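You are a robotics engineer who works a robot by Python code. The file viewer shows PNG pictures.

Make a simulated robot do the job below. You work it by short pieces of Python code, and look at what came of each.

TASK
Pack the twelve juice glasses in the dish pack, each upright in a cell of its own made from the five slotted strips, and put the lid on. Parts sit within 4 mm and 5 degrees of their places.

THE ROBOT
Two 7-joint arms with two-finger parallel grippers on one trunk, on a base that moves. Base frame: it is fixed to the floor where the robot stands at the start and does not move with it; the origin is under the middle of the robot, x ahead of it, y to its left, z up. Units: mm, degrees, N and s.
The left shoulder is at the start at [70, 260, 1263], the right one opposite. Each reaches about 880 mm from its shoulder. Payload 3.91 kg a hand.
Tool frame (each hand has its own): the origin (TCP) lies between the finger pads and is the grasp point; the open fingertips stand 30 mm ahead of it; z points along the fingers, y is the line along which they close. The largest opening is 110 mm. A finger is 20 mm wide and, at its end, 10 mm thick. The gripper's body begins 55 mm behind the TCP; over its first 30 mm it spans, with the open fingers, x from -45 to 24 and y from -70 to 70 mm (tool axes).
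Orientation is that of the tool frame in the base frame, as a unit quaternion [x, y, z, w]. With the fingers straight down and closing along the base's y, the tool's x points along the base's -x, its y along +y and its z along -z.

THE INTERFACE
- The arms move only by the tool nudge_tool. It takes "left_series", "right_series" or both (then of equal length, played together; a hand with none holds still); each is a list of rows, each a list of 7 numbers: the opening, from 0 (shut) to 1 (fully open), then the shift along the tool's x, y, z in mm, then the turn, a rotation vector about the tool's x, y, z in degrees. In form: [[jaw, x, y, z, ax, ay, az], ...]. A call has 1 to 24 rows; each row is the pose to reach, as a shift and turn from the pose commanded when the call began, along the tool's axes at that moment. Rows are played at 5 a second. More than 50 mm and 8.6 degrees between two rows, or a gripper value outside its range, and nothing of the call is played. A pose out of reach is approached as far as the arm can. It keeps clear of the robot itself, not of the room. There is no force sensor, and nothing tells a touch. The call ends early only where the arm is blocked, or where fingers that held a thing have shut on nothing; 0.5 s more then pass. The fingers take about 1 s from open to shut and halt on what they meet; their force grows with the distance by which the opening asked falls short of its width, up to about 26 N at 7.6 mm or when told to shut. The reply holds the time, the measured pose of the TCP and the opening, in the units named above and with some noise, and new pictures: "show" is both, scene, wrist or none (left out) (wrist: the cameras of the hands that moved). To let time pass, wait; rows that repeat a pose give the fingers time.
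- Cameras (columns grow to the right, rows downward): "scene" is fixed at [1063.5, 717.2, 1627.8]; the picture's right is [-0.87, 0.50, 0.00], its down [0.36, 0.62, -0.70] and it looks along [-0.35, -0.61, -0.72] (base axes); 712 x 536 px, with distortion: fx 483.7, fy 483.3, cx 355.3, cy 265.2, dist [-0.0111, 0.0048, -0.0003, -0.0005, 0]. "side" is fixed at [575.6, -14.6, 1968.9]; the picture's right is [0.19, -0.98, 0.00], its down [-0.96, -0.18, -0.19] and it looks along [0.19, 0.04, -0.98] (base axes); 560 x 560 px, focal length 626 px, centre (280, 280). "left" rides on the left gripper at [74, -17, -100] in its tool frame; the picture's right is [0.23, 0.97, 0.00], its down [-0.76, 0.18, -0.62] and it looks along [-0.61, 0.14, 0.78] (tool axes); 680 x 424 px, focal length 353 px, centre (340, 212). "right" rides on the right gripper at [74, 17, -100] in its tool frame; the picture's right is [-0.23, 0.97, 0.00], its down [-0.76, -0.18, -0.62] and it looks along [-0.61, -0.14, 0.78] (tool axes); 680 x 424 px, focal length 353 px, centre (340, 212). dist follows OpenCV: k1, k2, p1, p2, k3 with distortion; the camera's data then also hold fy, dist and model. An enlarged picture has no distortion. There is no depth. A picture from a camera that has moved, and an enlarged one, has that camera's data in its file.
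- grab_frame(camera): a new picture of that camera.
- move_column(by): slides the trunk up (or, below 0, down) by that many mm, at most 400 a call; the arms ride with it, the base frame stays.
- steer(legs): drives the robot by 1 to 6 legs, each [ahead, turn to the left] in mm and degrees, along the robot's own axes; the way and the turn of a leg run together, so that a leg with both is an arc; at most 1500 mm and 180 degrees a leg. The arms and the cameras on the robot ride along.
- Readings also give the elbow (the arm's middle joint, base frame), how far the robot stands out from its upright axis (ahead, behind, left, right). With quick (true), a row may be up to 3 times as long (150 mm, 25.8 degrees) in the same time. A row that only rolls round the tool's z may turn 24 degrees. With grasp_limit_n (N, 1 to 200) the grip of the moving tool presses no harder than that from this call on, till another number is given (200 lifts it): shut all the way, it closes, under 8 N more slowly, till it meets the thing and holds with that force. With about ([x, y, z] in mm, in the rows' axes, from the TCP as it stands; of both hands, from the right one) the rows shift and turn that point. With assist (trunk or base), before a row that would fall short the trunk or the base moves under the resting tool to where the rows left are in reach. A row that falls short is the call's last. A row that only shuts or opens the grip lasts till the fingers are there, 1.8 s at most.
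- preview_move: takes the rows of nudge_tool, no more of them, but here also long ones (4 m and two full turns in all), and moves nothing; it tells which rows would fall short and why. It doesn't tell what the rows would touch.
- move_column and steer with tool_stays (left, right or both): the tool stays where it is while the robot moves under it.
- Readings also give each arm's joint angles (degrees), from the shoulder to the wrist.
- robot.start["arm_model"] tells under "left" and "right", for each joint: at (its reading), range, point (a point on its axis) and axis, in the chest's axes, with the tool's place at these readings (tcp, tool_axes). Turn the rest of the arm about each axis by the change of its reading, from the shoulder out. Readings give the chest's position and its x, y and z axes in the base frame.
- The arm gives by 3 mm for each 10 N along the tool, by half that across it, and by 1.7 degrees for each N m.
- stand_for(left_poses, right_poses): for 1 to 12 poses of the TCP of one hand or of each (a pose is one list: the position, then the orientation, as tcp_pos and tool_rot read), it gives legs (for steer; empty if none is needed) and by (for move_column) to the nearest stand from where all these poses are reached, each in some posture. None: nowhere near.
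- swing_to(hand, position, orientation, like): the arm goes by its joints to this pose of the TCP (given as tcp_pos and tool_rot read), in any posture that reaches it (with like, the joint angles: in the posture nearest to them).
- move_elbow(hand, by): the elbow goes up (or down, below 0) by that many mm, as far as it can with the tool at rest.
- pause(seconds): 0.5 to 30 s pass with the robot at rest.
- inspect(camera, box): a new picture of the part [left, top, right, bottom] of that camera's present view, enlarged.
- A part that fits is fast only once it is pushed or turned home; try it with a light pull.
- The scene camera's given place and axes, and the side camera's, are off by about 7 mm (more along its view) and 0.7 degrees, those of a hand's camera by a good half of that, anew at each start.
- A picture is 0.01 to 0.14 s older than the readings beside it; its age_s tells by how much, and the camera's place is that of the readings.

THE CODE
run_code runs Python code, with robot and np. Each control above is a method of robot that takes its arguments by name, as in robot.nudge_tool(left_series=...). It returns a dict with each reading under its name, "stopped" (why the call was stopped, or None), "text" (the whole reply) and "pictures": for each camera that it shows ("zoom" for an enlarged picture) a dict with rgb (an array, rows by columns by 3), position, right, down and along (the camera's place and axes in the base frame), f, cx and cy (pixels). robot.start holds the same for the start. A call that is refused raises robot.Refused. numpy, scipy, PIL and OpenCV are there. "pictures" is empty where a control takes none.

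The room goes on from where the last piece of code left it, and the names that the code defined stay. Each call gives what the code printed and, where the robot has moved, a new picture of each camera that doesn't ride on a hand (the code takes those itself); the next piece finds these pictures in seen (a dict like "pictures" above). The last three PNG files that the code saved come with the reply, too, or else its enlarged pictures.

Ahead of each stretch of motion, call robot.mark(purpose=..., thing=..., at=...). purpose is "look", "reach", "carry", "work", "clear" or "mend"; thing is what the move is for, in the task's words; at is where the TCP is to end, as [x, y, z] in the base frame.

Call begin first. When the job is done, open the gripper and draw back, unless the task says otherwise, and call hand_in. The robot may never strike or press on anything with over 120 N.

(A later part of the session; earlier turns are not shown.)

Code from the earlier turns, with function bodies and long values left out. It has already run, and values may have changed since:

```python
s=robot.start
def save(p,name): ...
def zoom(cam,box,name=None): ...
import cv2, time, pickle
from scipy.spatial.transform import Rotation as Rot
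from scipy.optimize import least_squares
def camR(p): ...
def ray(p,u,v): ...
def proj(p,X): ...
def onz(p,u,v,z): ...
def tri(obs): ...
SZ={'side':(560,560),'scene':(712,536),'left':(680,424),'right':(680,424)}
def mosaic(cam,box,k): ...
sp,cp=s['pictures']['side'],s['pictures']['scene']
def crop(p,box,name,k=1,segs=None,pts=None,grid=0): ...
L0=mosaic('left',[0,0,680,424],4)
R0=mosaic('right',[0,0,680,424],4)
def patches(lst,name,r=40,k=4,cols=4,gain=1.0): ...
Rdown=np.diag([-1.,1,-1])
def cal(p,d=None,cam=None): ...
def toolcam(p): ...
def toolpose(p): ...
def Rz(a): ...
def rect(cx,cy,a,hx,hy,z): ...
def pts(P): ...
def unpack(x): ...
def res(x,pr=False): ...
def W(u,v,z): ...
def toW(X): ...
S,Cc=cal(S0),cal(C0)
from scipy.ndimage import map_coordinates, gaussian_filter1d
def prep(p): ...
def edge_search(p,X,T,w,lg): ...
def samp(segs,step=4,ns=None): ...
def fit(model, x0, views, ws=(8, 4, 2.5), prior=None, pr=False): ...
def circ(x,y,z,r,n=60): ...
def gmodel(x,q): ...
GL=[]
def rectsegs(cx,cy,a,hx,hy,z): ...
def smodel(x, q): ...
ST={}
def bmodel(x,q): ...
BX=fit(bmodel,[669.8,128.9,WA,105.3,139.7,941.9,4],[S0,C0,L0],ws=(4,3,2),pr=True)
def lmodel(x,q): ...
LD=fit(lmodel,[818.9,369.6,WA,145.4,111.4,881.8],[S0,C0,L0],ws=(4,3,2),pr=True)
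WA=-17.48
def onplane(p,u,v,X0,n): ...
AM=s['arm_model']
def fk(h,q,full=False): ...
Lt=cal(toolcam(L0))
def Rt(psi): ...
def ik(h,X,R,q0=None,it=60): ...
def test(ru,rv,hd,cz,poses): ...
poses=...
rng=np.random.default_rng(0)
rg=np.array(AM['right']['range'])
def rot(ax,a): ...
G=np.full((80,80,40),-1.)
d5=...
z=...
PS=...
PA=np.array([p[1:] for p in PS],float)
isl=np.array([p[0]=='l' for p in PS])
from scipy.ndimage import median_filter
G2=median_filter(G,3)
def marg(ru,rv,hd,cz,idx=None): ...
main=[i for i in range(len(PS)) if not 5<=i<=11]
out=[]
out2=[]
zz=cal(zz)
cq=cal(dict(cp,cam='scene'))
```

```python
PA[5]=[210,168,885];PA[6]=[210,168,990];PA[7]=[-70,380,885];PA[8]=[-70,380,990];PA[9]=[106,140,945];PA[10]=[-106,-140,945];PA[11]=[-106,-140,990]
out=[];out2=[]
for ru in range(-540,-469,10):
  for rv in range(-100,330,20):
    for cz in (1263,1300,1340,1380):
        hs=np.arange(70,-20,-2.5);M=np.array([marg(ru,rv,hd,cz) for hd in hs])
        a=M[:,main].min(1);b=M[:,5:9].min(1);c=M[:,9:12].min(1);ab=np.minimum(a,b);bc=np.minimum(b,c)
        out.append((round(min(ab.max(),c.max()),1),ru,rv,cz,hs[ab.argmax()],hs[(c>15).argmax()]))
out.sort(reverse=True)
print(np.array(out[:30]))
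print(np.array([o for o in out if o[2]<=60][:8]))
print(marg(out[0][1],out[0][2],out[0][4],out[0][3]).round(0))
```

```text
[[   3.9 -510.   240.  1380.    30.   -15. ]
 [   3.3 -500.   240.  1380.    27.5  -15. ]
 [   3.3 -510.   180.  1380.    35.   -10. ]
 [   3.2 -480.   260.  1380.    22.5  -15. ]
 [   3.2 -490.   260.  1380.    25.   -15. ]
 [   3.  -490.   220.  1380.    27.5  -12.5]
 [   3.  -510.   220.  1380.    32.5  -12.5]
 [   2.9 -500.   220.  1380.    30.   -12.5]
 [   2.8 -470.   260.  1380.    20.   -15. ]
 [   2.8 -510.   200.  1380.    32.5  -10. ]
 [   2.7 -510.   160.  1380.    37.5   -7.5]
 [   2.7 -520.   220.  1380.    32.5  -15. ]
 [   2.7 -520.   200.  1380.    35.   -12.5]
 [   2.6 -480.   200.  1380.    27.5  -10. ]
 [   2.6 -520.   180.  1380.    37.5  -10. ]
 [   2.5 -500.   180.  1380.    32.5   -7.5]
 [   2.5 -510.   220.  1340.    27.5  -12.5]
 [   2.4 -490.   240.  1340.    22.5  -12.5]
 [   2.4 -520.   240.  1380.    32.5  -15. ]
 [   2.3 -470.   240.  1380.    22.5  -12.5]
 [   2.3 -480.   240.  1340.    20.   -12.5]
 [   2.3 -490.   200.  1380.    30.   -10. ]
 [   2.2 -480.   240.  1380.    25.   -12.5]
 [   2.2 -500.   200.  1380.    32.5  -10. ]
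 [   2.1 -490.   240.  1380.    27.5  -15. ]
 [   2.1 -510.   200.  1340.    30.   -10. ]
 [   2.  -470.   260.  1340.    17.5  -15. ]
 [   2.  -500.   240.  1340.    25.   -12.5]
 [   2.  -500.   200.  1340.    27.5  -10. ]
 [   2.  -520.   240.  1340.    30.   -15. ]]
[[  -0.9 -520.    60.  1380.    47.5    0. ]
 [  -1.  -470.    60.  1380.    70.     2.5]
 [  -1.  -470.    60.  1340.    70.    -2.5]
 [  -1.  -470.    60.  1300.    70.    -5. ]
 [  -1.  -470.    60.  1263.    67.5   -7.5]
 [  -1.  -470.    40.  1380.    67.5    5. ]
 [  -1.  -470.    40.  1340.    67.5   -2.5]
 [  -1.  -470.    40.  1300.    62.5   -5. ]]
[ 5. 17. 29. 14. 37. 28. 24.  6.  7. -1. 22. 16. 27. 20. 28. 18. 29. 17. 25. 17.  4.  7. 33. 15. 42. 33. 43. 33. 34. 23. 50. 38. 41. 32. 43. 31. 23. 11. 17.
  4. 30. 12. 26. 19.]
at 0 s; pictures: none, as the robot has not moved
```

```python
def margp(PS,ru,rv,hd,cz):
    PA=np.array([p[1:] for p in PS],float); isl=np.array([p[0]=='l' for p in PS])
    X=(PA-[ru,rv,cz])@Rz(hd); X[isl,1]*=-1; X-=[70,-260,0]
    return map_coordinates(G2,((X-[-800,-800,-780])/20).T,order=1,cval=-1)
P1=PS[:5]+[('r',u,v,z) for u,v in[(-34,0),(0,68),(0,-68)] for z in(914,1030)]
P2=PS[12:]; P3=[('r',210,168,885),('r',210,168,990),('l',-70,380,885),('l',-70,380,990)];P4=[('l',106,140,945),('r',-106,-140,945),('r',-106,-140,990)]
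out=[]
for ru in range(-530,-479,10):
  for rv in range(0,260,20):
    for cz in (1263,1300,1340,1360,1380):
        hs=np.arange(60,-20,-2.5)
        a=np.array([margp(P1,ru,rv,h,cz).min() for h in hs]);b=np.array([margp(P2+P3,ru,rv,h,cz).min() for h in hs]);c=np.array([margp(P4,ru,rv,h,cz).min() for h in hs])
        out.append((min(a.max(),b.max()),ru,rv,cz,hs[a.argmax()],a.max(),hs[b.argmax()],b.max(),hs[(c>15).argmax()]))
out.sort(reverse=True);print(np.array(out[:25]))
lq=cal(dict(s['pictures']['left'],cam='left'));print('wall foot',toW(onz(lq,600,315,0)),toW(onz(lq,679,265,0)))
```

```text
[[   9.04 -530.    180.   1380.     42.5     9.04   27.5     9.18  -10.  ]
 [   8.72 -520.    200.   1380.     40.      8.72   27.5     9.32  -12.5 ]
 [   8.17 -520.    180.   1380.     40.      8.17   25.      9.31  -10.  ]
 [   7.84 -510.    200.   1380.     37.5     7.84   25.      8.86  -10.  ]
 [   7.81 -480.    220.   1380.     27.5     7.81   17.5     8.56  -10.  ]
 [   7.77 -530.    160.   1380.     45.      7.77   30.      8.15  -10.  ]
 [   7.66 -490.    220.   1380.     30.      7.9    20.      7.66  -12.5 ]
 [   7.46 -530.    180.   1360.     40.      7.46   25.      7.58  -10.  ]
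 [   7.41 -510.    180.   1380.     37.5     7.41   22.5     9.2   -10.  ]
 [   7.37 -530.    200.   1360.     40.      7.96   30.      7.37  -12.5 ]
 [   7.14 -520.    200.   1360.     37.5     7.14   25.      7.6   -12.5 ]
 [   7.1  -500.    200.   1380.     35.      7.1    22.5     8.25  -10.  ]
 [   7.   -500.    220.   1380.     32.5     8.64   22.5     7.    -12.5 ]
 [   6.89 -500.    220.   1360.     30.      7.58   22.5     6.89  -12.5 ]
 [   6.88 -520.    160.   1380.     42.5     6.88   27.5     7.47   -7.5 ]
 [   6.74 -500.    180.   1380.     35.      6.74   20.      8.71   -7.5 ]
 [   6.73 -520.    180.   1360.     37.5     6.73   22.5     8.13  -10.  ]
 [   6.58 -530.    140.   1380.     47.5     6.58   30.      7.31   -7.5 ]
 [   6.56 -490.    220.   1360.     27.5     6.56   20.      6.74  -12.5 ]
 [   6.52 -510.    220.   1360.     32.5     7.89   25.      6.52  -12.5 ]
 [   6.45 -490.    200.   1380.     32.5     6.45   17.5     8.69  -10.  ]
 [   6.44 -510.    200.   1360.     35.      6.44   22.5     7.65  -10.  ]
 [   6.4  -490.    180.   1380.     32.5     6.4    20.      7.25   -7.5 ]
 [   6.36 -510.    220.   1380.     35.      9.38   27.5     6.36  -12.5 ]
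 [   6.3  -510.    180.   1360.     35.      6.3    22.5     7.26  -10.  ]]
wall foot [ 573.74 2278.04    0.  ] [  96.46 2241.76    0.  ]
at 0 s; pictures: none, as the robot has not moved
```

```python
zz=zoom('scene',[500,0,712,536]);zz['cam']='scene';zz=cal(zz)
sg=[(W(-1030,v,100),W(-1030,v,860)) for v in range(-600,500,200)]+[(W(-1030,-600,860),W(-1030,400,860)),(W(-1030,-600,100),W(-1030,400,100))]
print(zz['rgb'].shape)
crop(zz,[0,0,zz['rgb'].shape[1],zz['rgb'].shape[0]],'a.png',1.5,segs=sg)
```

```text
(539, 712, 3)
at 0 s; pictures: a.png
```

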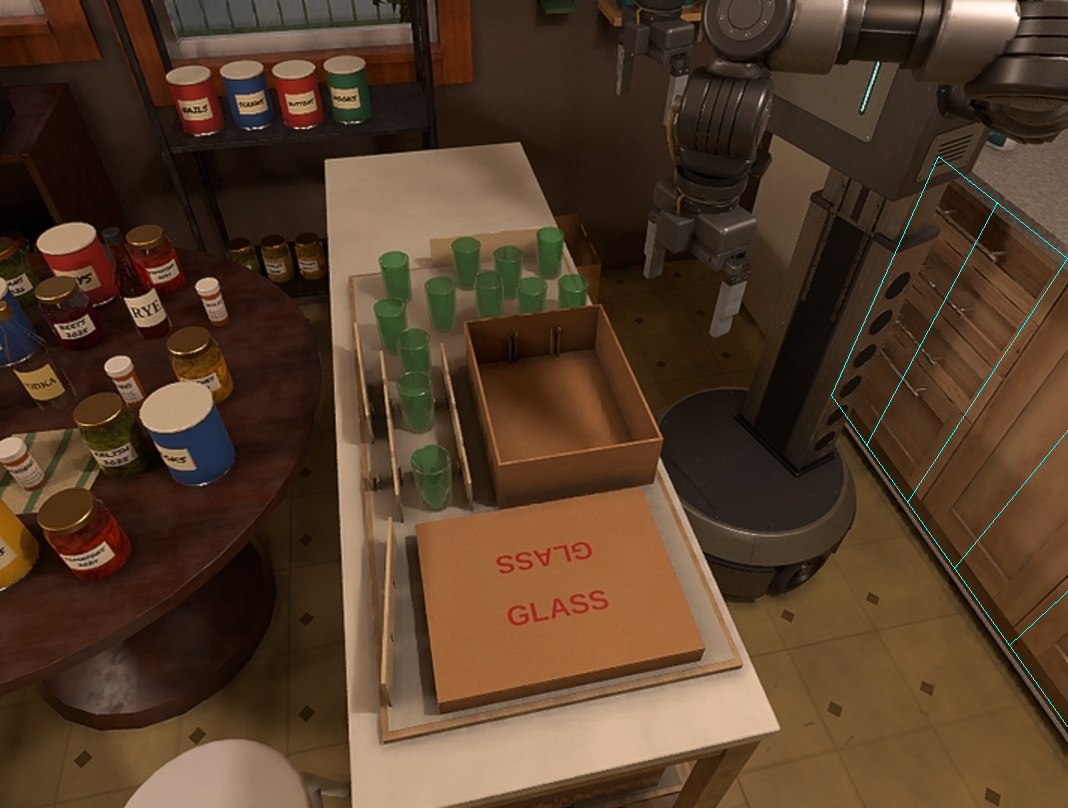

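```python
def brief(r):
    print({k:r[k] for k in r if k in('stopped','time','robot x, y, heading','chest position')})
    for h in('left','right'):
        R=Rot.from_quat(r[h+'_tool_rot']).as_matrix(); e=Rot.from_matrix(Rz(-WA)@R@Rdown.T).as_euler('zyx',degrees=True)
        print(h,'W',toW(r[h+'_tcp_pos']),'yaw,tv,tu',e,'jaw',r[h+'_gripper_width'],r[h+'_joint angles'])
robot.mark(purpose='reach',thing='first long slotted strip',at=W(141.7,0,914).round(0).tolist())
r=robot.steer(legs=[[70,66.5],[455,0],[0,-45]]); print(r['text'])
if not r['stopped']:
    r=robot.move_column(by=115); brief(r)
```

```text
time: 7.8
left_tcp_pos: [684.2, 888.2, 1148.9]
left_tool_rot: [-0.188, 0.982, 0.001, 0.0]
left_gripper_width: 110.1
left_joint angles: [118.0, 25.3, -112.2, 83.3, -83.8, 26.0, 144.5]
left_elbow: [446.3, 949.7, 1419.9]
right_tcp_pos: [621.0, 459.7, 1183.4]
right_tool_rot: [-0.189, 0.982, 0.0, 0.001]
right_gripper_width: 110.1
right_joint angles: [119.4, 21.3, -83.0, 131.6, -83.7, 31.9, -156.1]
right_elbow: [729.9, 236.4, 1442.1]
trunk travel left (down, up): [-773.0, 167.0]
robot x, y, heading: [234.7, 442.1, 21.8]
stands out: [636.0, 284.0, 477.0, 436.0]
chest position: [235.5, 439.8, 1262.3]
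chest axes: [[0.9291, 0.3699, -0.0005], [-0.3699, 0.9291, -0.0008], [0.0001, 0.0009, 1.0]]
{'stopped': None, 'time': 9.8, 'robot x, y, heading': [234.7, 442.1, 21.8], 'chest position': [235.9, 439.9, 1378.7]}
left W [-214.65  727.25 1263.2 ] yaw,tv,tu [39.27  0.05 -0.16] jaw 110.1 [117.9, 25.3, -112.2, 83.4, -83.7, 25.9, 144.6]
right W [-145.36  302.45 1297.7 ] yaw,tv,tu [39.38  0.   -0.  ] jaw 110.1 [119.3, 21.2, -83.3, 131.6, -83.5, 31.7, -156.1]
at 10 s; pictures: scene, side
```

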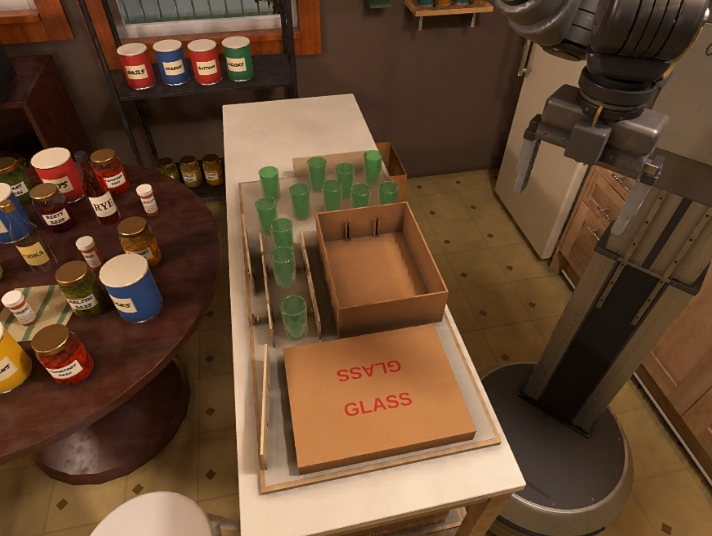

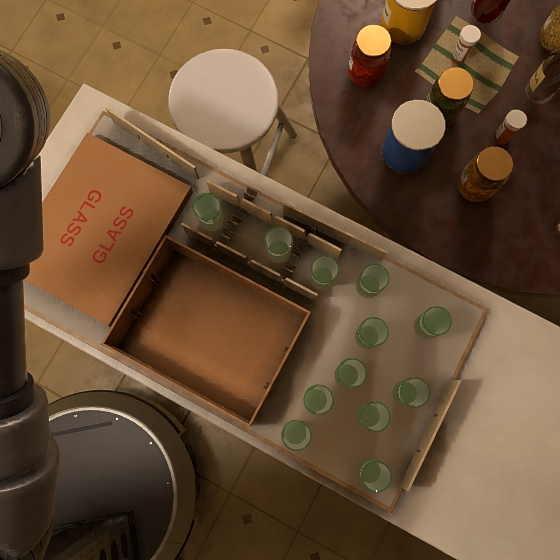

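```python
def grab(cam):
    p=dict(robot.grab_frame(camera=cam)['pictures'][cam]); p['cam']=cam; return p
def zm(cam,box):
    p=dict(zoom(cam,[int(v) for v in box])); p['cam']=cam; return p
def zat(cam,X,k=5):
    b=grab(cam) if cam in('left','right') else dict(s['pictures'][cam],cam=cam)
    c=proj(cal(b),X)[0];Wd,H=SZ[cam];w,h=Wd/k,H/k;x=np.clip(c[0]-w/2,0,Wd-w);y=np.clip(c[1]-h/2,0,H-h)
    return zm(cam,[x,y,x+w,y+h])
def poseW(X,R): return np.r_[toW(X),Rot.from_matrix(Rz(-WA)@R@Rdown.T).as_euler('zyx',degrees=True)]
def meas(r,h): return np.array(r[h+'_tcp_pos']),Rot.from_quat(r[h+'_tool_rot']).as_matrix()
CMD={};JAW={'left':110,'right':110};PSI={}
for h in('left','right'):
    p=grab(h);X,R=toolpose(p);print(h,poseW(X,R),poseW(*meas(r,h)))
    x,Rr=fk(h,r[h+'_joint angles']);Ac=np.array(r['chest axes']).T;print('  fk',poseW(Ac@x+r['chest position'],Ac@Rr))
R1=mosaic('right',[0,0,680,424],4)
def gmask(p,jaw):
    q=cal(toolcam(p));m=np.zeros(p['rgb'].shape[:2],np.uint8)
    bs=[((-45,25),(-60,60),(-85,-54))]
    for sg in(-1,1): bs+=[((-11.5,11.5),(sg*(jaw/2-1),sg*(jaw/2+11)),(0,33)),((-11.5,11.5),(sg*(jaw/2-1),sg*(jaw/2+16)),(-40,6)),((-14,14),(sg*(jaw/2-2),sg*(jaw/2+18)),(-65,-35))]
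    for b in bs:
        c=np.array([[x,y,z] for x in b[0] for y in b[1] for z in b[2]]); cv2.fillConvexPoly(m,cv2.convexHull(proj(q,c).astype(np.int32)),1)
    p['mask']=m; return p
gmask(R1,110);gmask(R0,110);gmask(L0,110)
def allsegs(): return sum([rectsegs(*x) for x in ST.values()],[])+rectsegs(*BX[:6])+rectsegs(*LD[:6])
crop(cal(R1),[0,0,2720,1400],'a.png',0.45,segs=allsegs())
def plan(start,wps,vmax=40,acc=14,wmax=8.3,blend=30,vend=None):
    # points: u,v,z,psi,jaw(mm)[,vmax of the leg]
    P=[np.array(start,float)]+[np.array(w[:5],float) for w in wps];V=[w[5] if len(w)>5 else vmax for w in wps]
    def L(d): return max(np.linalg.norm(d[:3]),abs(d[3])*vmax/wmax,1e-6)
    D=[P[0]];VV=[V[0]];cur=P[0]
    for i in range(1,len(P)):
        if i<len(P)-1:
            a=P[i]+(P[i-1]-P[i])*min(blend/L(P[i-1]-P[i]),0.5);b=P[i]+(P[i+1]-P[i])*min(blend/L(P[i+1]-P[i]),0.5)
        else: a=b=P[i]
        for t in np.linspace(0,1,int(L(a-cur)*2)+2)[1:]: D.append(cur+(a-cur)*t);VV.append(V[i-1])
        if i<len(P)-1:
            for t in np.linspace(0,1,60)[1:]: D.append((1-t)**2*a+2*t*(1-t)*P[i]+t*t*b);VV.append(V[i-1]*(1-t)+V[i]*t)
        cur=b
    D=np.array(D);ds=np.array([L(d) for d in np.diff(D,axis=0)]);v=np.array(VV,float);v[0]=v[-1]=2
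    for i in range(1,len(v)): v[i]=min(v[i],np.sqrt(v[i-1]**2+2*acc*ds[i-1]))
    for i in range(len(v)-2,-1,-1): v[i]=min(v[i],np.sqrt(v[i+1]**2+2*acc*ds[i]))
    T=np.r_[0,np.cumsum(ds/((v[1:]+v[:-1])/2))];n=max(1,int(np.ceil(T[-1])));tt=np.linspace(0,T[-1],n+1)[1:]
    return np.array([np.interp(tt,T,D[:,j]) for j in range(5)]).T
def rows_of(c,pts):
    R0_=Rt(c[3]);out=[]
    for p in pts:
        d=R0_.T@(p[:3]-c[:3]);a=-(p[3]-c[3])
        out.append([float(np.clip(p[4]/110,0,1)),*[round(float(x),3) for x in d],0,0,round(float(a),3)])
    return out
LOG=[]
def chunks(n,k=21):
    m=-(-n//k); e=np.linspace(0,n,m+1).round().astype(int); return list(zip(e[:-1],e[1:]))
def play(h,pts,**kw):
    global r
    k=24 if abs(pts[-1][3]-CMD[h][3])<175 else 21
    for a,b in chunks(len(pts),k):
        r=robot.nudge_tool(**{h+'_series':rows_of(CMD[h],pts[a:b])},show='wrist',**kw); CMD[h]=np.array(pts[b-1],float)
        if r['stopped'] or 'short' in r['text']: print(r['text']); raise RuntimeError('stopped')
    p=dict(r['pictures'][h],cam=h);m=poseW(*meas(r,h));m2=poseW(*toolpose(p));LOG.append((h,CMD[h].copy(),m,m2))
    print(f"t={r['time']} n={len(pts)} cmd",CMD[h],'\n   read',m,'cam',m2,'jaw',r[h+'_gripper_width'],'\n   q',r[h+'_joint angles'],'chest z',r['chest position'][2])
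    return r
def go(h,wps,lim=None,**kw):
    return play(h,plan(CMD[h],wps,**kw),**({'grasp_limit_n':lim} if lim else {}))
def preview(h,wps):
    q=robot.preview_move(**{h+'_series':rows_of(CMD[h],[np.array(w[:5],float) for w in wps])}); print(q['text'])
CMD['right']=np.array([-145.4,302.4,1298.5,39.3,110])
preview('right',[(141.7,0,1000,-90,24),(141.7,0,914,-90,24),(141.7,0,1020,-90,24),(-34,0,1020,-90,24),(-34,0,918,-90,24),(232,0,1020,-90,24),(263,-107,914,-90,24),(255,266,914,-96,24)])
```

```text
left [-214.83  727.02 1263.53   39.14    0.04   -0.13] [-214.65  727.25 1263.2    39.27    0.05   -0.16]
  fk [-214.98  727.65 1264.8    39.21    0.03    0.01]
right [-145.54  302.12 1298.75   39.35    0.11    0.15] [-145.36  302.45 1297.7    39.38    0.     -0.  ]
  fk [-145.18  300.96 1298.11   39.23    0.06    0.  ]
every row is in reach
at 10 s; pictures: scene, side, a.png
```

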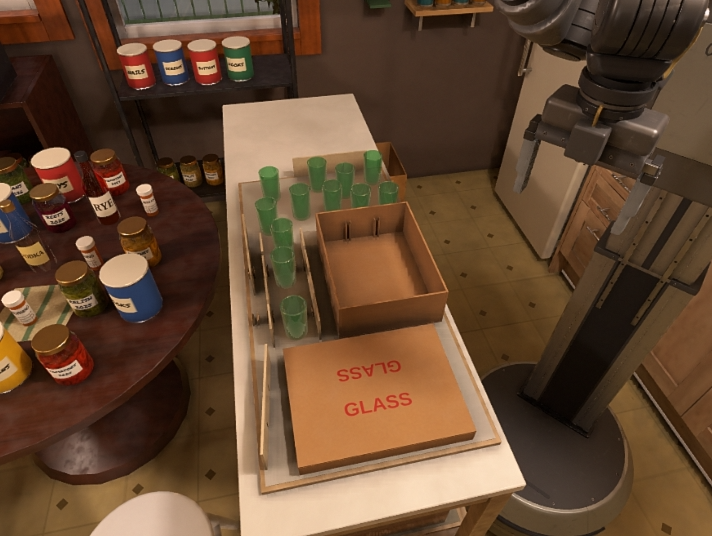

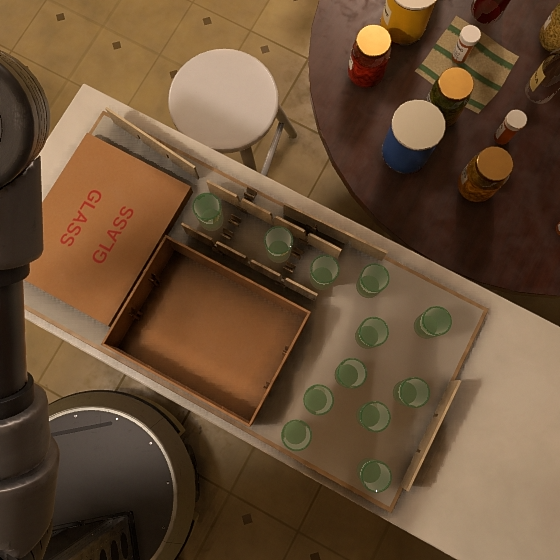

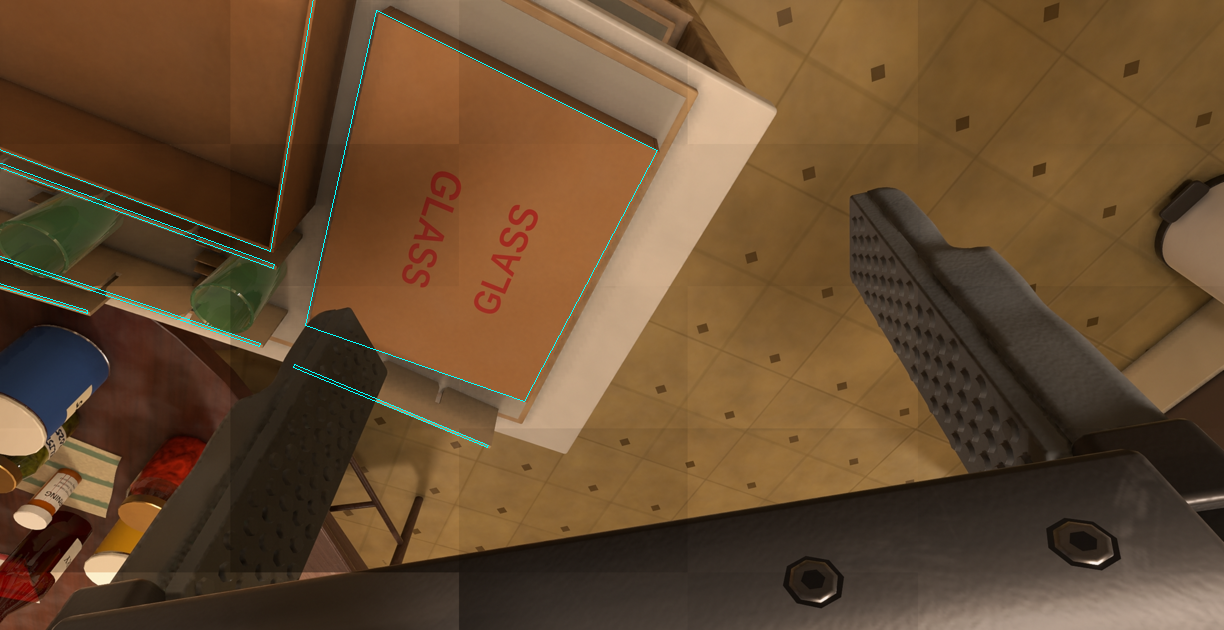

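```python
robot.mark(purpose='reach',thing='first long slotted strip',at=W(141.7,0,914).round(0).tolist())
go('right',[(141.7,0,1030,-90,22),(141.7,0,960,-90,22)],blend=60)
def scene_samples(skip=()):
    sg=sum([rectsegs(*x) for k,x in ST.items() if k not in skip],[])+rectsegs(*BX[:6])+rectsegs(BX[0],BX[1],BX[2],BX[3]-BX[6],BX[4]-BX[6],BX[5])
    if 'lid' not in skip: sg+=rectsegs(*LD[:6])
    X,T,_=samp(sg,step=3)
    for i,g in enumerate(GL):
        if i in skip: continue
        a,b=gmodel(g,None);X=np.vstack([X,a]);T=np.vstack([T,b])
    return X,T
def moved(p,d):
    # picture with the tool pose corrected by d (W shift, W rotvec deg about the TCP)
    X,R=toolpose(p);dR=Rot.from_rotvec(Rz(WA)@np.radians(d[3:])).as_matrix();q=dict(p)
    q['position']=X+Rz(WA)@d[:3]+dR@(np.array(p['position'])-X);q['right'],q['down'],q['along']=(dR@camR(p)).T;return q
def localize(p,skip=(),ws=(12,6,3,2)):
    X,T=scene_samples(skip);lg=prep(p);d=np.zeros(6)
    for w in ws:
        e,n,ok=edge_search(cal(moved(p,d)),X,T,w,lg)
        def f(d): return np.r_[((proj(cal(moved(p,d)),X[ok])-e[ok])*n[ok]).sum(1),d/[2,2,2,.4,.4,.4]]
        so=least_squares(f,d,loss='cauchy',f_scale=max(.7,w/4));d=so.x
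    q=moved(p,d);m=poseW(*toolpose(q));print('   seen',m,'corr',d,'n',ok.sum(),'med',np.median(np.abs(so.fun)).round(2));return q,m
def hview(h,k=2):
    return gmask(mosaic(h,[0,0,680,424],k),r[h+'_gripper_width'])
def showp(q,name,skip=(),k=None,box=None,segs=None):
    H,Wd=q['rgb'].shape[:2];box=box or [0,0,Wd,H];crop(cal(q),box,name,k or min(1.5,1100/(box[2]-box[0])),pts=scene_samples(skip)[0][::3],segs=segs)
R2=hview('right');q,m=localize(R2);showp(q,'a.png')
```

```text
t=14.4 n=20 cmd [141.7   0.  960.  -90.   22. ] 
   read [140.7   -3.98 957.5  -90.34   0.18   0.14] cam [140.87  -4.7  958.49 -90.16   0.25   0.22] jaw 21.0 
   q [89.2, 71.5, -123.2, 97.8, -56.2, -4.3, -115.6] chest z 1375.5
   seen [140.72  -3.14 958.56 -90.26   0.54   0.24] corr [-0.14  1.55  0.07  0.01  0.29 -0.1 ] n 336 med 0.3
at 14 s; pictures: scene, side, a.png
```

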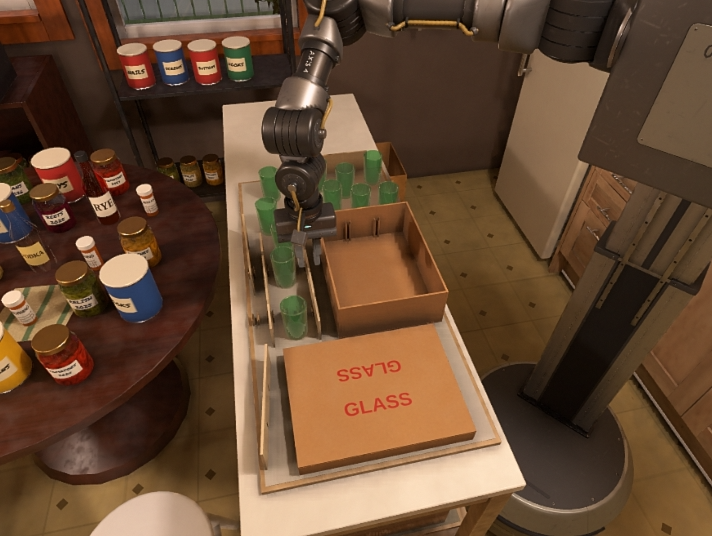

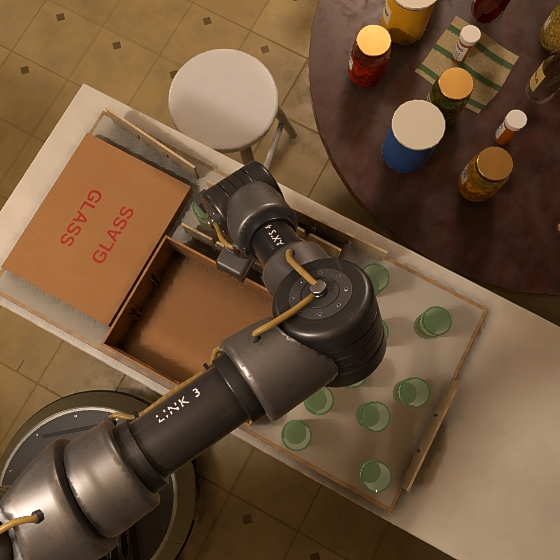

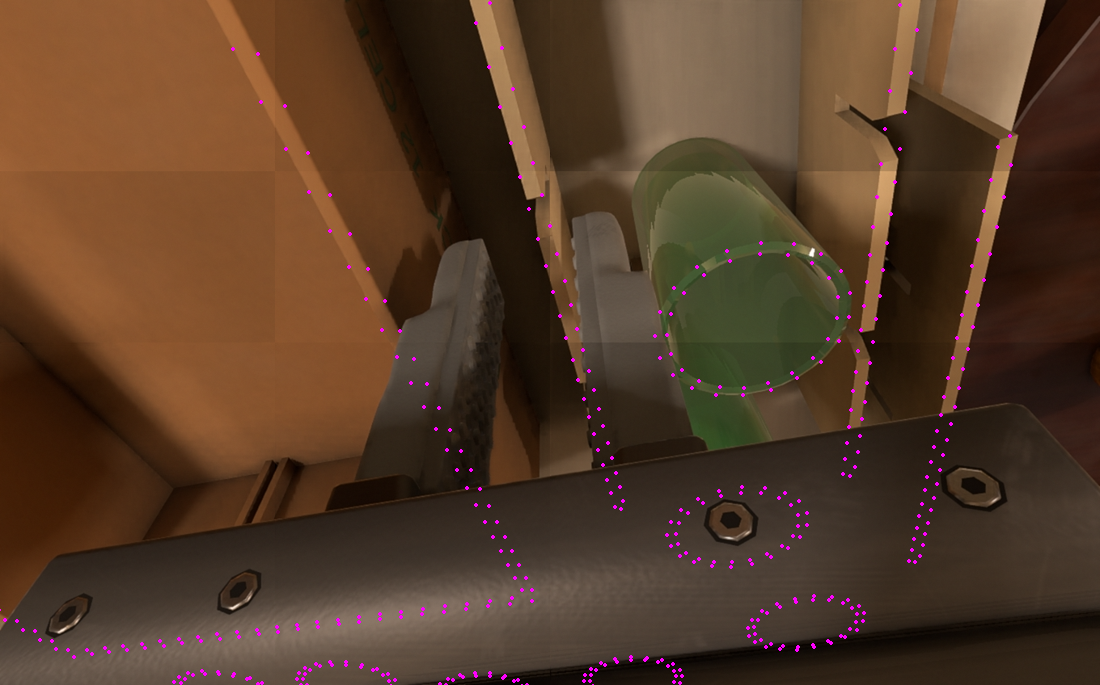

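```python
CMD['right'][:4]=[140.7,-3.4,958.4,-90.26]
def jaw(h,w,n=1,**kw):
    c=CMD[h].copy();c[4]=w;return play(h,np.array([c]*n),**kw)
go('right',[(141.75,0,945,-90,22),(141.75,0,916,-90,22)],vmax=20)
R3=hview('right');q,m=localize(R3);showp(q,'a.png')
if abs(m[0]-141.75)<1.0:
    jaw('right',0)
    R4=hview('right');q,m=localize(R4);showp(q,'b.png')
z=zat('scene',W(141,0,920),5);showp(z,'c.png')
```

```text
t=15.7 n=4 cmd [141.75   0.   916.   -90.    22.  ] 
   read [140.1    1.91 916.9  -89.67   0.14   0.39] cam [142.16   1.08 917.32 -89.68   0.28   0.35] jaw 21.0 
   q [82.5, 67.7, -123.6, 93.0, -49.4, -4.5, -116.7] chest z 1375.5
   seen [141.02   2.67 916.88 -89.82   0.61   0.23] corr [-1.14  1.59 -0.45 -0.13  0.34 -0.14] n 196 med 0.38
t=16.5 n=1 cmd [141.75   0.   916.   -90.     0.  ] 
   read [140.61   1.97 916.8  -89.77  -0.02   0.41] cam [142.75   1.17 917.28 -89.72   0.19   0.37] jaw 3.5 
   q [82.5, 67.7, -123.6, 92.9, -49.4, -4.5, -116.7] chest z 1375.5
   seen [142.73   1.71 918.19 -89.36   0.85  -0.45] corr [-0.02  0.54  0.91 -0.82  0.65  0.36] n 110 med 0.3
at 17 s; pictures: scene, side, a.png, b.png, c.png
```

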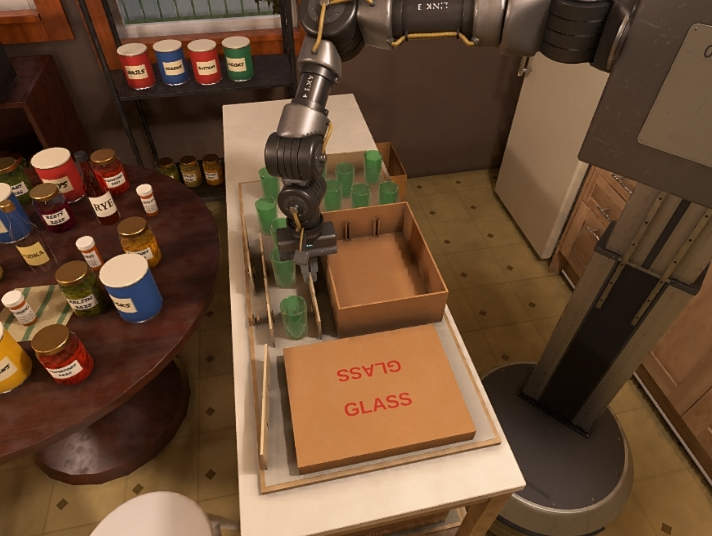

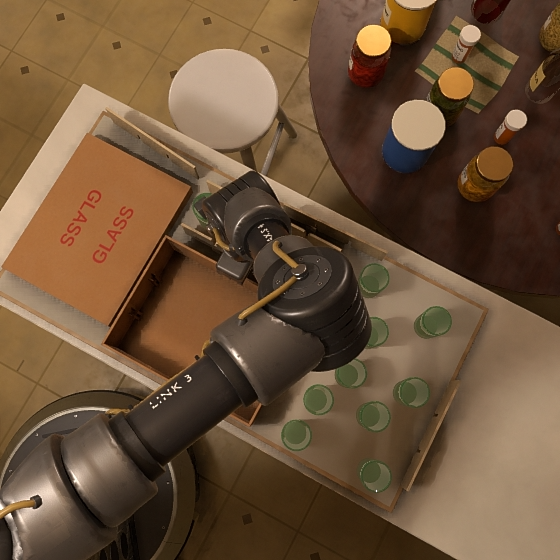

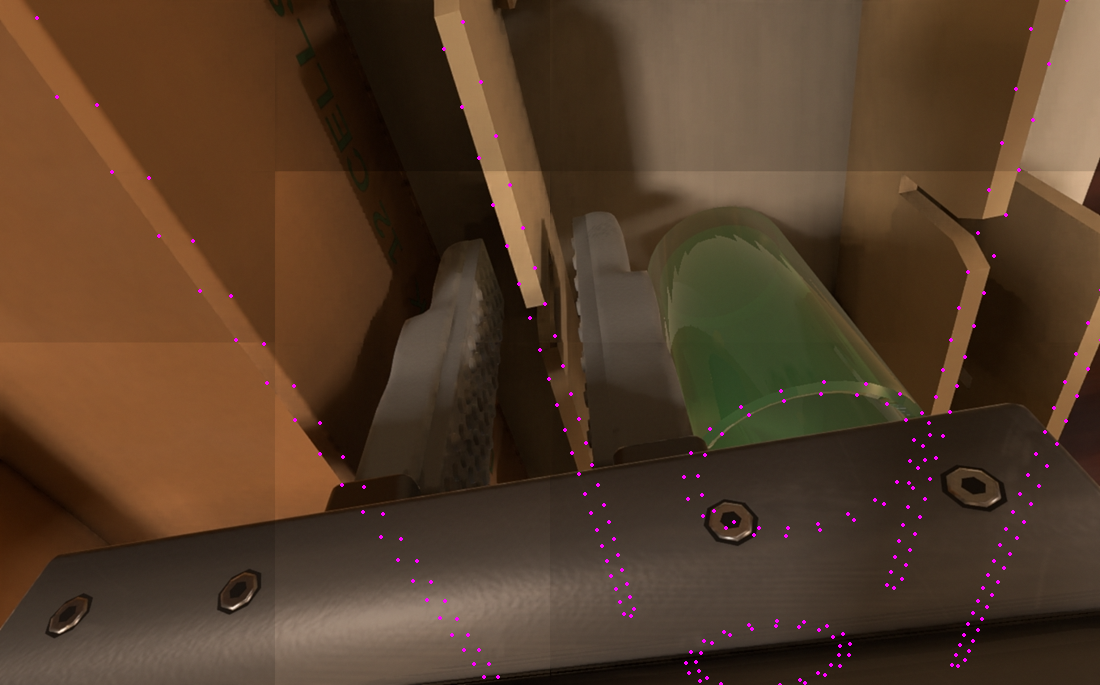

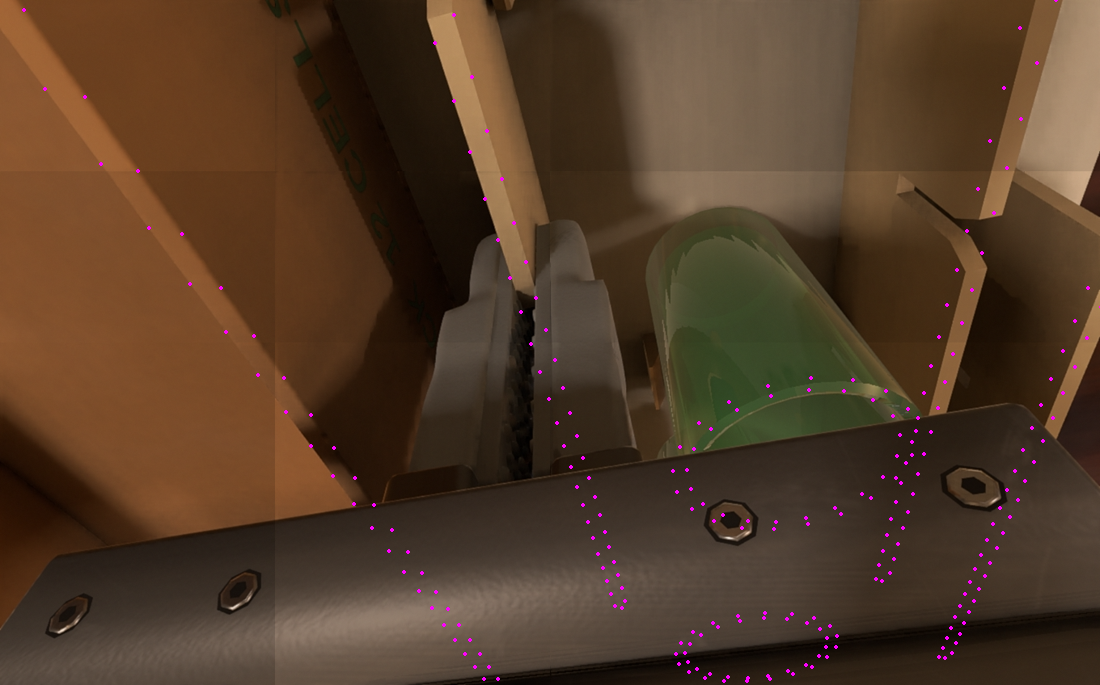

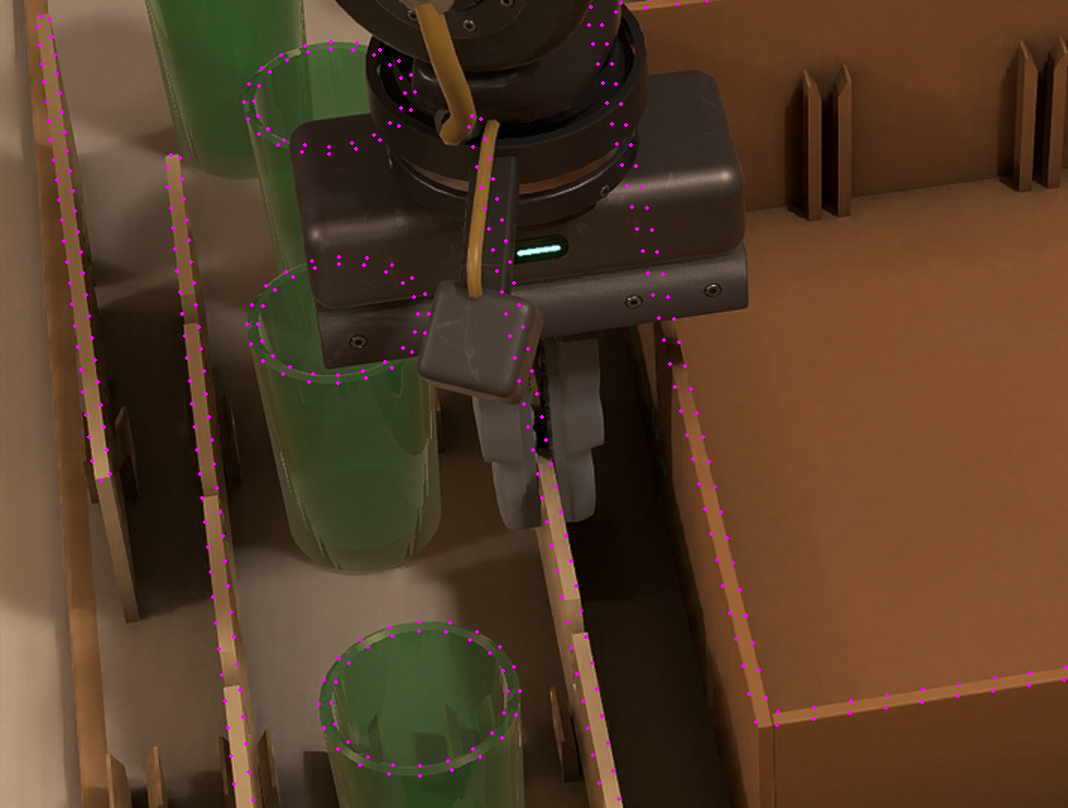

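```python
CMD['right'][:4]=[141.6,1.4,916.5,-89.9]
robot.mark(purpose='carry',thing='first long slotted strip',at=W(-34,2.6,921).round(0).tolist())
go('right',[(141.6,1.4,1035,-89.9,0),(-34,2.6,1035,-90,0),(-34,2.6,1014,-90,0,12)],blend=20)
def stripsegs(x,hl,long,q=None):
    # x: u,v,z(top centre),yaw,roll(about length),pitch ; local: length along y
    R=Rz(WA+x[3])@Rot.from_euler('yx',[x[4],x[5]],degrees=True).as_matrix();o=W(*x[:3]);H=59.4;t=2.0
    if long:
        pr=[(-hl,-H),(-hl,0)]
        for c in(-68,0,68): pr+=[(c-6,0),(c-2.6,-6.5),(c-2.6,-29.7),(c+2.6,-29.7),(c+2.6,-6.5),(c+6,0)]
        pr+=[(hl,0),(hl,-H)]
    else:
        pr=[(-hl,-H),(-hl,0),(hl,0),(hl,-H)]
        for c in(34,-34): pr+=[(c+6,-H),(c+2.6,-H+6.5),(c+2.6,-29.7),(c-2.6,-29.7),(c-2.6,-H+6.5),(c-6,-H)]
    return R,o,pr,t
def stripmodel(x0,hl,long,views):
    # fixed local sample sets per view (visible edges only)
    loc={}
    for p in views:
        q=cal(p);R,o,pr,t=stripsegs(x0,hl,long);c=R.T@(q['position']-o);sg=[];sd=np.sign(c[0])
        for i in range(len(pr)):
            a,b=np.array(pr[i]),np.array(pr[(i+1)%len(pr)]);d=b-a;nrm=np.array([-d[1],d[0]]);vis=nrm@(c[1:]-a)>0;Ln=np.linalg.norm(d)
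            if Ln<10: continue
            sg.append(([sd*t,*a],[sd*t,*b]))
            if vis and Ln>40:
                sg.append(([-sd*t,*a],[-sd*t,*b]));sg+=[([-t,*a],[t,*a]),([-t,*b],[t,*b])]
        loc[id(p['rgb'])]=samp(sg,step=2.5)[:2]
    def model(x,q):
        R,o,_,_=stripsegs(x,hl,long);X,T=loc[id(q['rgb'])];return X@R.T+o,T@R.T
    return model
def fitstrip(x0,long,views,ws=(10,6,3,2),name=None):
    md=stripmodel(x0,134.75 if long else 100.8,long,views);x=fit(md,x0,views,ws=ws,prior=[3,3,3,.7,.7,.7],pr=True);print('   strip',x)
    if name:
        ims=[]
        for p in views:
            q=cal(p);X=md(x,q)[0];uv=proj(q,X);H,Wd=p['rgb'].shape[:2]
            b=[0,0,Wd,H*.72] if p['cam'] in('left','right') else [max(0,uv[:,0].min()-50),max(0,uv[:,1].min()-40),min(Wd,uv[:,0].max()+50),min(H,uv[:,1].max()+60)]
            ims.append(crop(q,b,None,0.6 if p['cam'] in('left','right') else 1,pts=X[::3]))
        for i,im in enumerate(ims[:3]): im.save(name+str(i)+'.png')
    return x
def region(cam,Xs,k=5,pad=14):
    uv=proj(cal(dict(s['pictures'][cam],cam=cam)),np.array(Xs));Wd,H=SZ[cam]
    return mosaic(cam,[int(max(0,uv[:,0].min()-pad)),int(max(0,uv[:,1].min()-pad)),int(min(Wd,uv[:,0].max()+pad)),int(min(H,uv[:,1].max()+pad))],k)
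def boxviews(ztop=1010):
    Xs=[W(u,v,z) for u in(-106,106) for v in(-140,140) for z in(855,ztop)]
    return [region('side',Xs),region('scene',Xs)]
V=boxviews();R5=hview('right');q,m=localize(R5,skip=('L1',))
x=fitstrip([m[0],m[1]-2.6,m[2]-6.8,m[3]+90,0,0],True,V+[q],name='s')
```

```text
t=19.1 n=11 cmd [ -34.     2.6 1014.   -90.     0. ] 
   read [ -30.59    1.94 1013.2   -89.67    0.12    0.23] cam [ -29.86    1.59 1014.08  -89.59    0.28    0.31] jaw 3.3 
   q [89.8, 78.8, -119.9, 138.2, -68.7, -21.8, -85.8] chest z 1379.0
   seen [ -29.44    3.39 1013.27  -89.83    0.37    0.11] corr [ 0.42  1.79 -0.81 -0.2   0.09 -0.24] n 208 med 0.13
   n 724 med 0.34 inl 0.8
   strip [ -30.02    0.53 1004.01    0.29    0.21    0.1 ]
at 19 s; pictures: scene, side, s0.png, s1.png, s2.png
```

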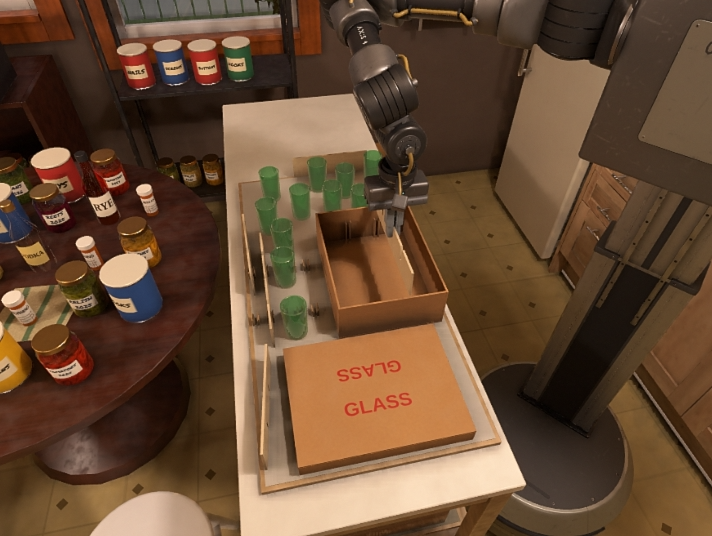

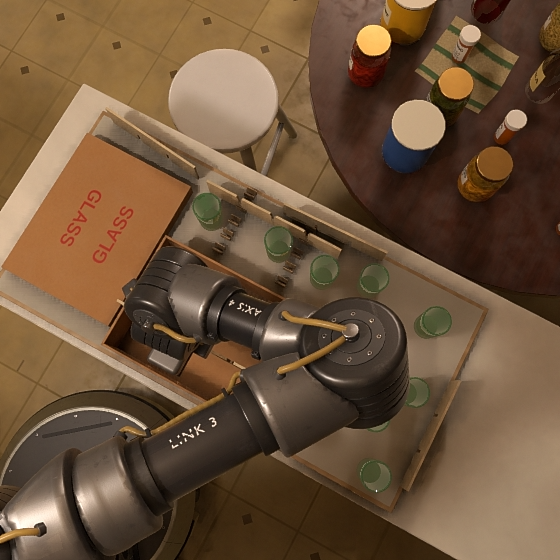

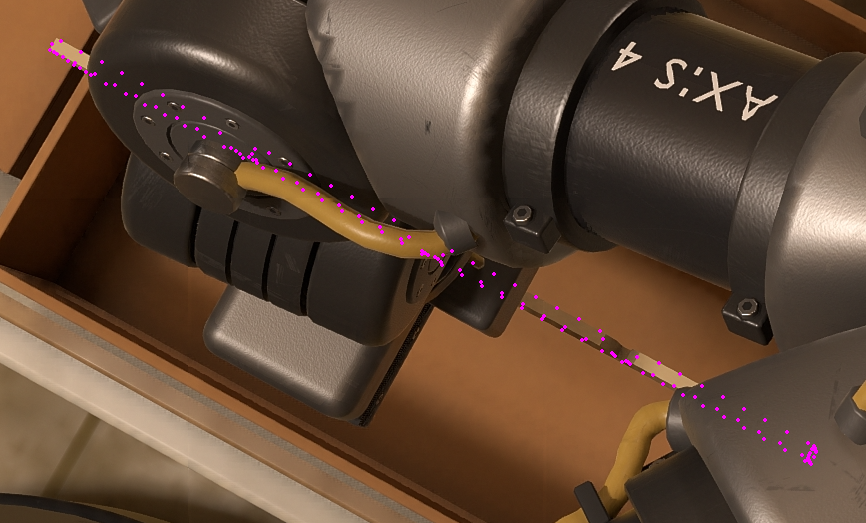

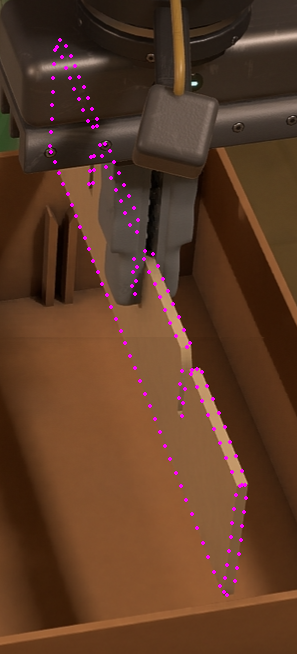

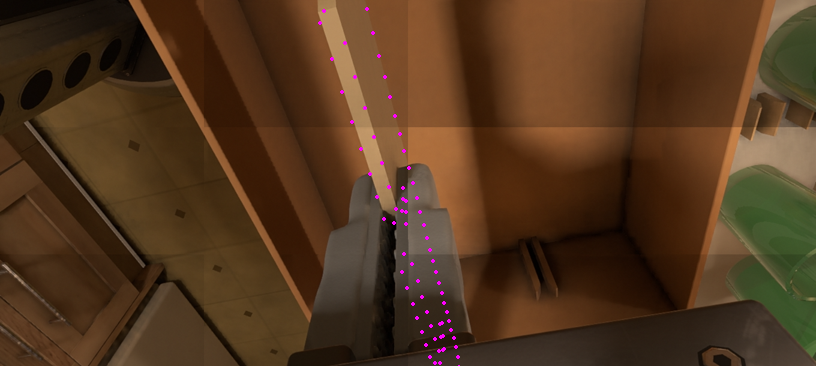

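```python
def rel(h,d,n=None,**kw):
    c=CMD[h].copy();t=c.copy();t[:len(d)]+=d
    if n: return play(h,np.array([c+(t-c)*(i+1)/n for i in range(n)]),**kw)
    return go(h,[t],**kw)
def fkW(r,h):
    x,Rr=fk(h,r[h+'_joint angles']);Ac=np.array(r['chest axes']).T;return poseW(Ac@x+r['chest position'],Ac@Rr)
print('fk',fkW(r,'right'))
rel('right',[-3.8,-0.5,0,-0.25],n=2);print('fk',fkW(r,'right'))
V=boxviews();R6=hview('right');q,m=localize(R6,skip=('L1',))
x=fitstrip([m[0]-.5,m[1]-2.8,m[2]-9.2,m[3]+90,0,0],True,V+[q],name='s')
```

```text
fk [ -29.51    1.43 1012.2   -89.78    0.2     0.19]
t=19.9 n=2 cmd [ -37.8     2.1  1014.    -90.25    0.  ] 
   read [ -36.95    1.83 1013.2   -90.34    0.21    0.3 ] cam [ -35.81    0.55 1014.87  -90.12    0.17    0.37] jaw 3.3 
   q [89.5, 78.8, -120.0, 139.5, -68.8, -22.6, -84.1] chest z 1378.9
fk [ -36.26    1.14 1012.95  -90.33    0.19    0.32]
   seen [ -35.7     1.41 1014.15  -90.35    0.54    0.15] corr [ 0.1   0.86 -0.73 -0.22  0.37 -0.23] n 191 med 0.17
   n 713 med 0.37 inl 0.76
   strip [ -36.58   -0.43 1004.34   -0.25    0.07    0.15]
at 20 s; pictures: scene, side, s0.png, s1.png, s2.png
```

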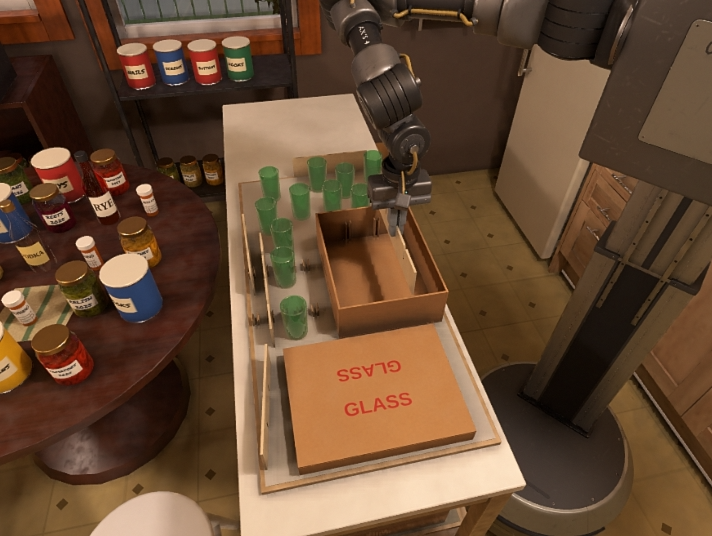

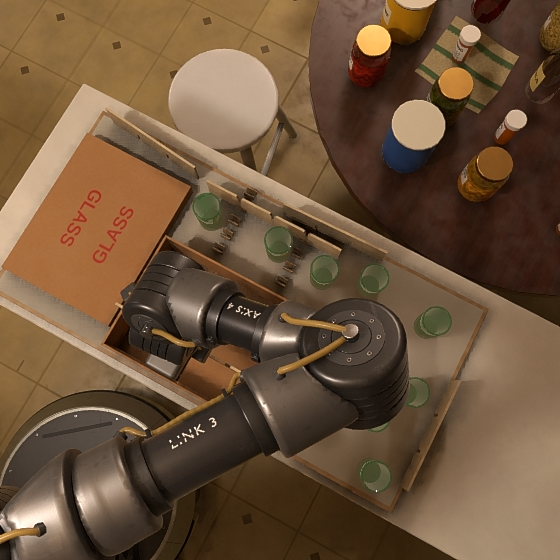

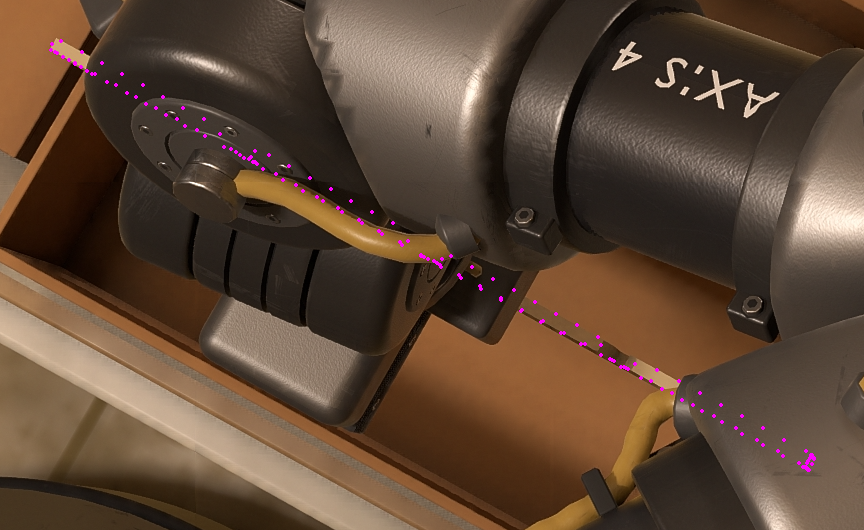

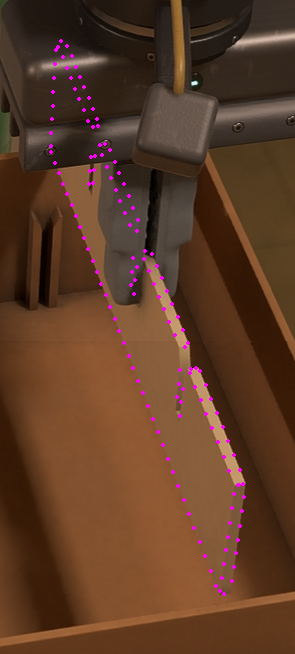

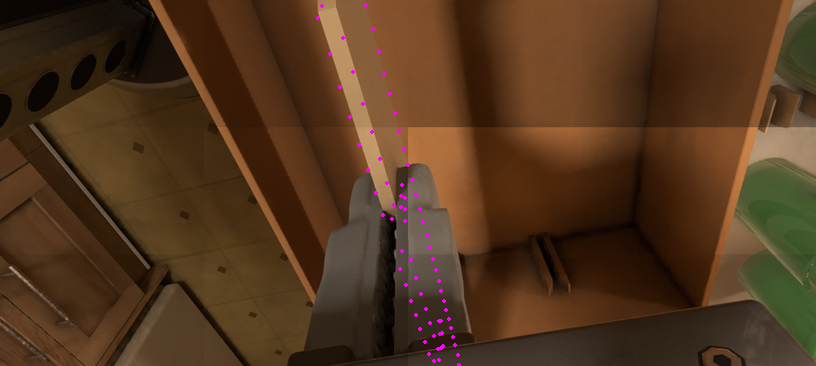

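```python
def relpath(h,ds,**kw):
    c=CMD[h].copy();pts=[]
    for d in ds: t=c.copy();t[:len(d)]+=d;pts.append(t)
    return play(h,np.array(pts),**kw)
relpath('right',[(0,.2,-2),(0.2,.3,-5),(.6,.3,-10,.05),(1.3,.3,-17,.1),(2,.3,-24,.2),(2.2,.3,-29,.2),(2.2,.3,-31,.2),(2.2,.3,-31,.2)]);print('fk',fkW(r,'right'))
V=boxviews(980);R7=hview('right');q,m=localize(R7,skip=('L1',))
x=fitstrip([m[0]-.5,m[1]-2.4,m[2]-9.4,m[3]+90,0,0],True,V+[q],ws=(6,3,2),name='s')
```

```text
t=21.5 n=8 cmd [-35.6    2.4  983.   -90.05   0.  ] 
   read [-35.08   1.89 981.7  -90.18   0.21   0.3 ] cam [-34.54   1.2  982.86 -90.2    0.27   0.33] jaw 3.3 
   q [83.7, 77.0, -121.2, 134.9, -62.3, -26.3, -88.9] chest z 1378.9
fk [-34.13   1.71 981.94 -90.27   0.16   0.27]
   seen [-34.29   1.2  982.94 -90.36   0.32   0.18] corr [ 0.25 -0.    0.08 -0.15  0.04 -0.16] n 134 med 0.17
   n 719 med 0.42 inl 0.77
   strip [-34.68   0.33 973.67  -0.21   0.25   0.13]
at 22 s; pictures: scene, side, s0.png, s1.png, s2.png
```

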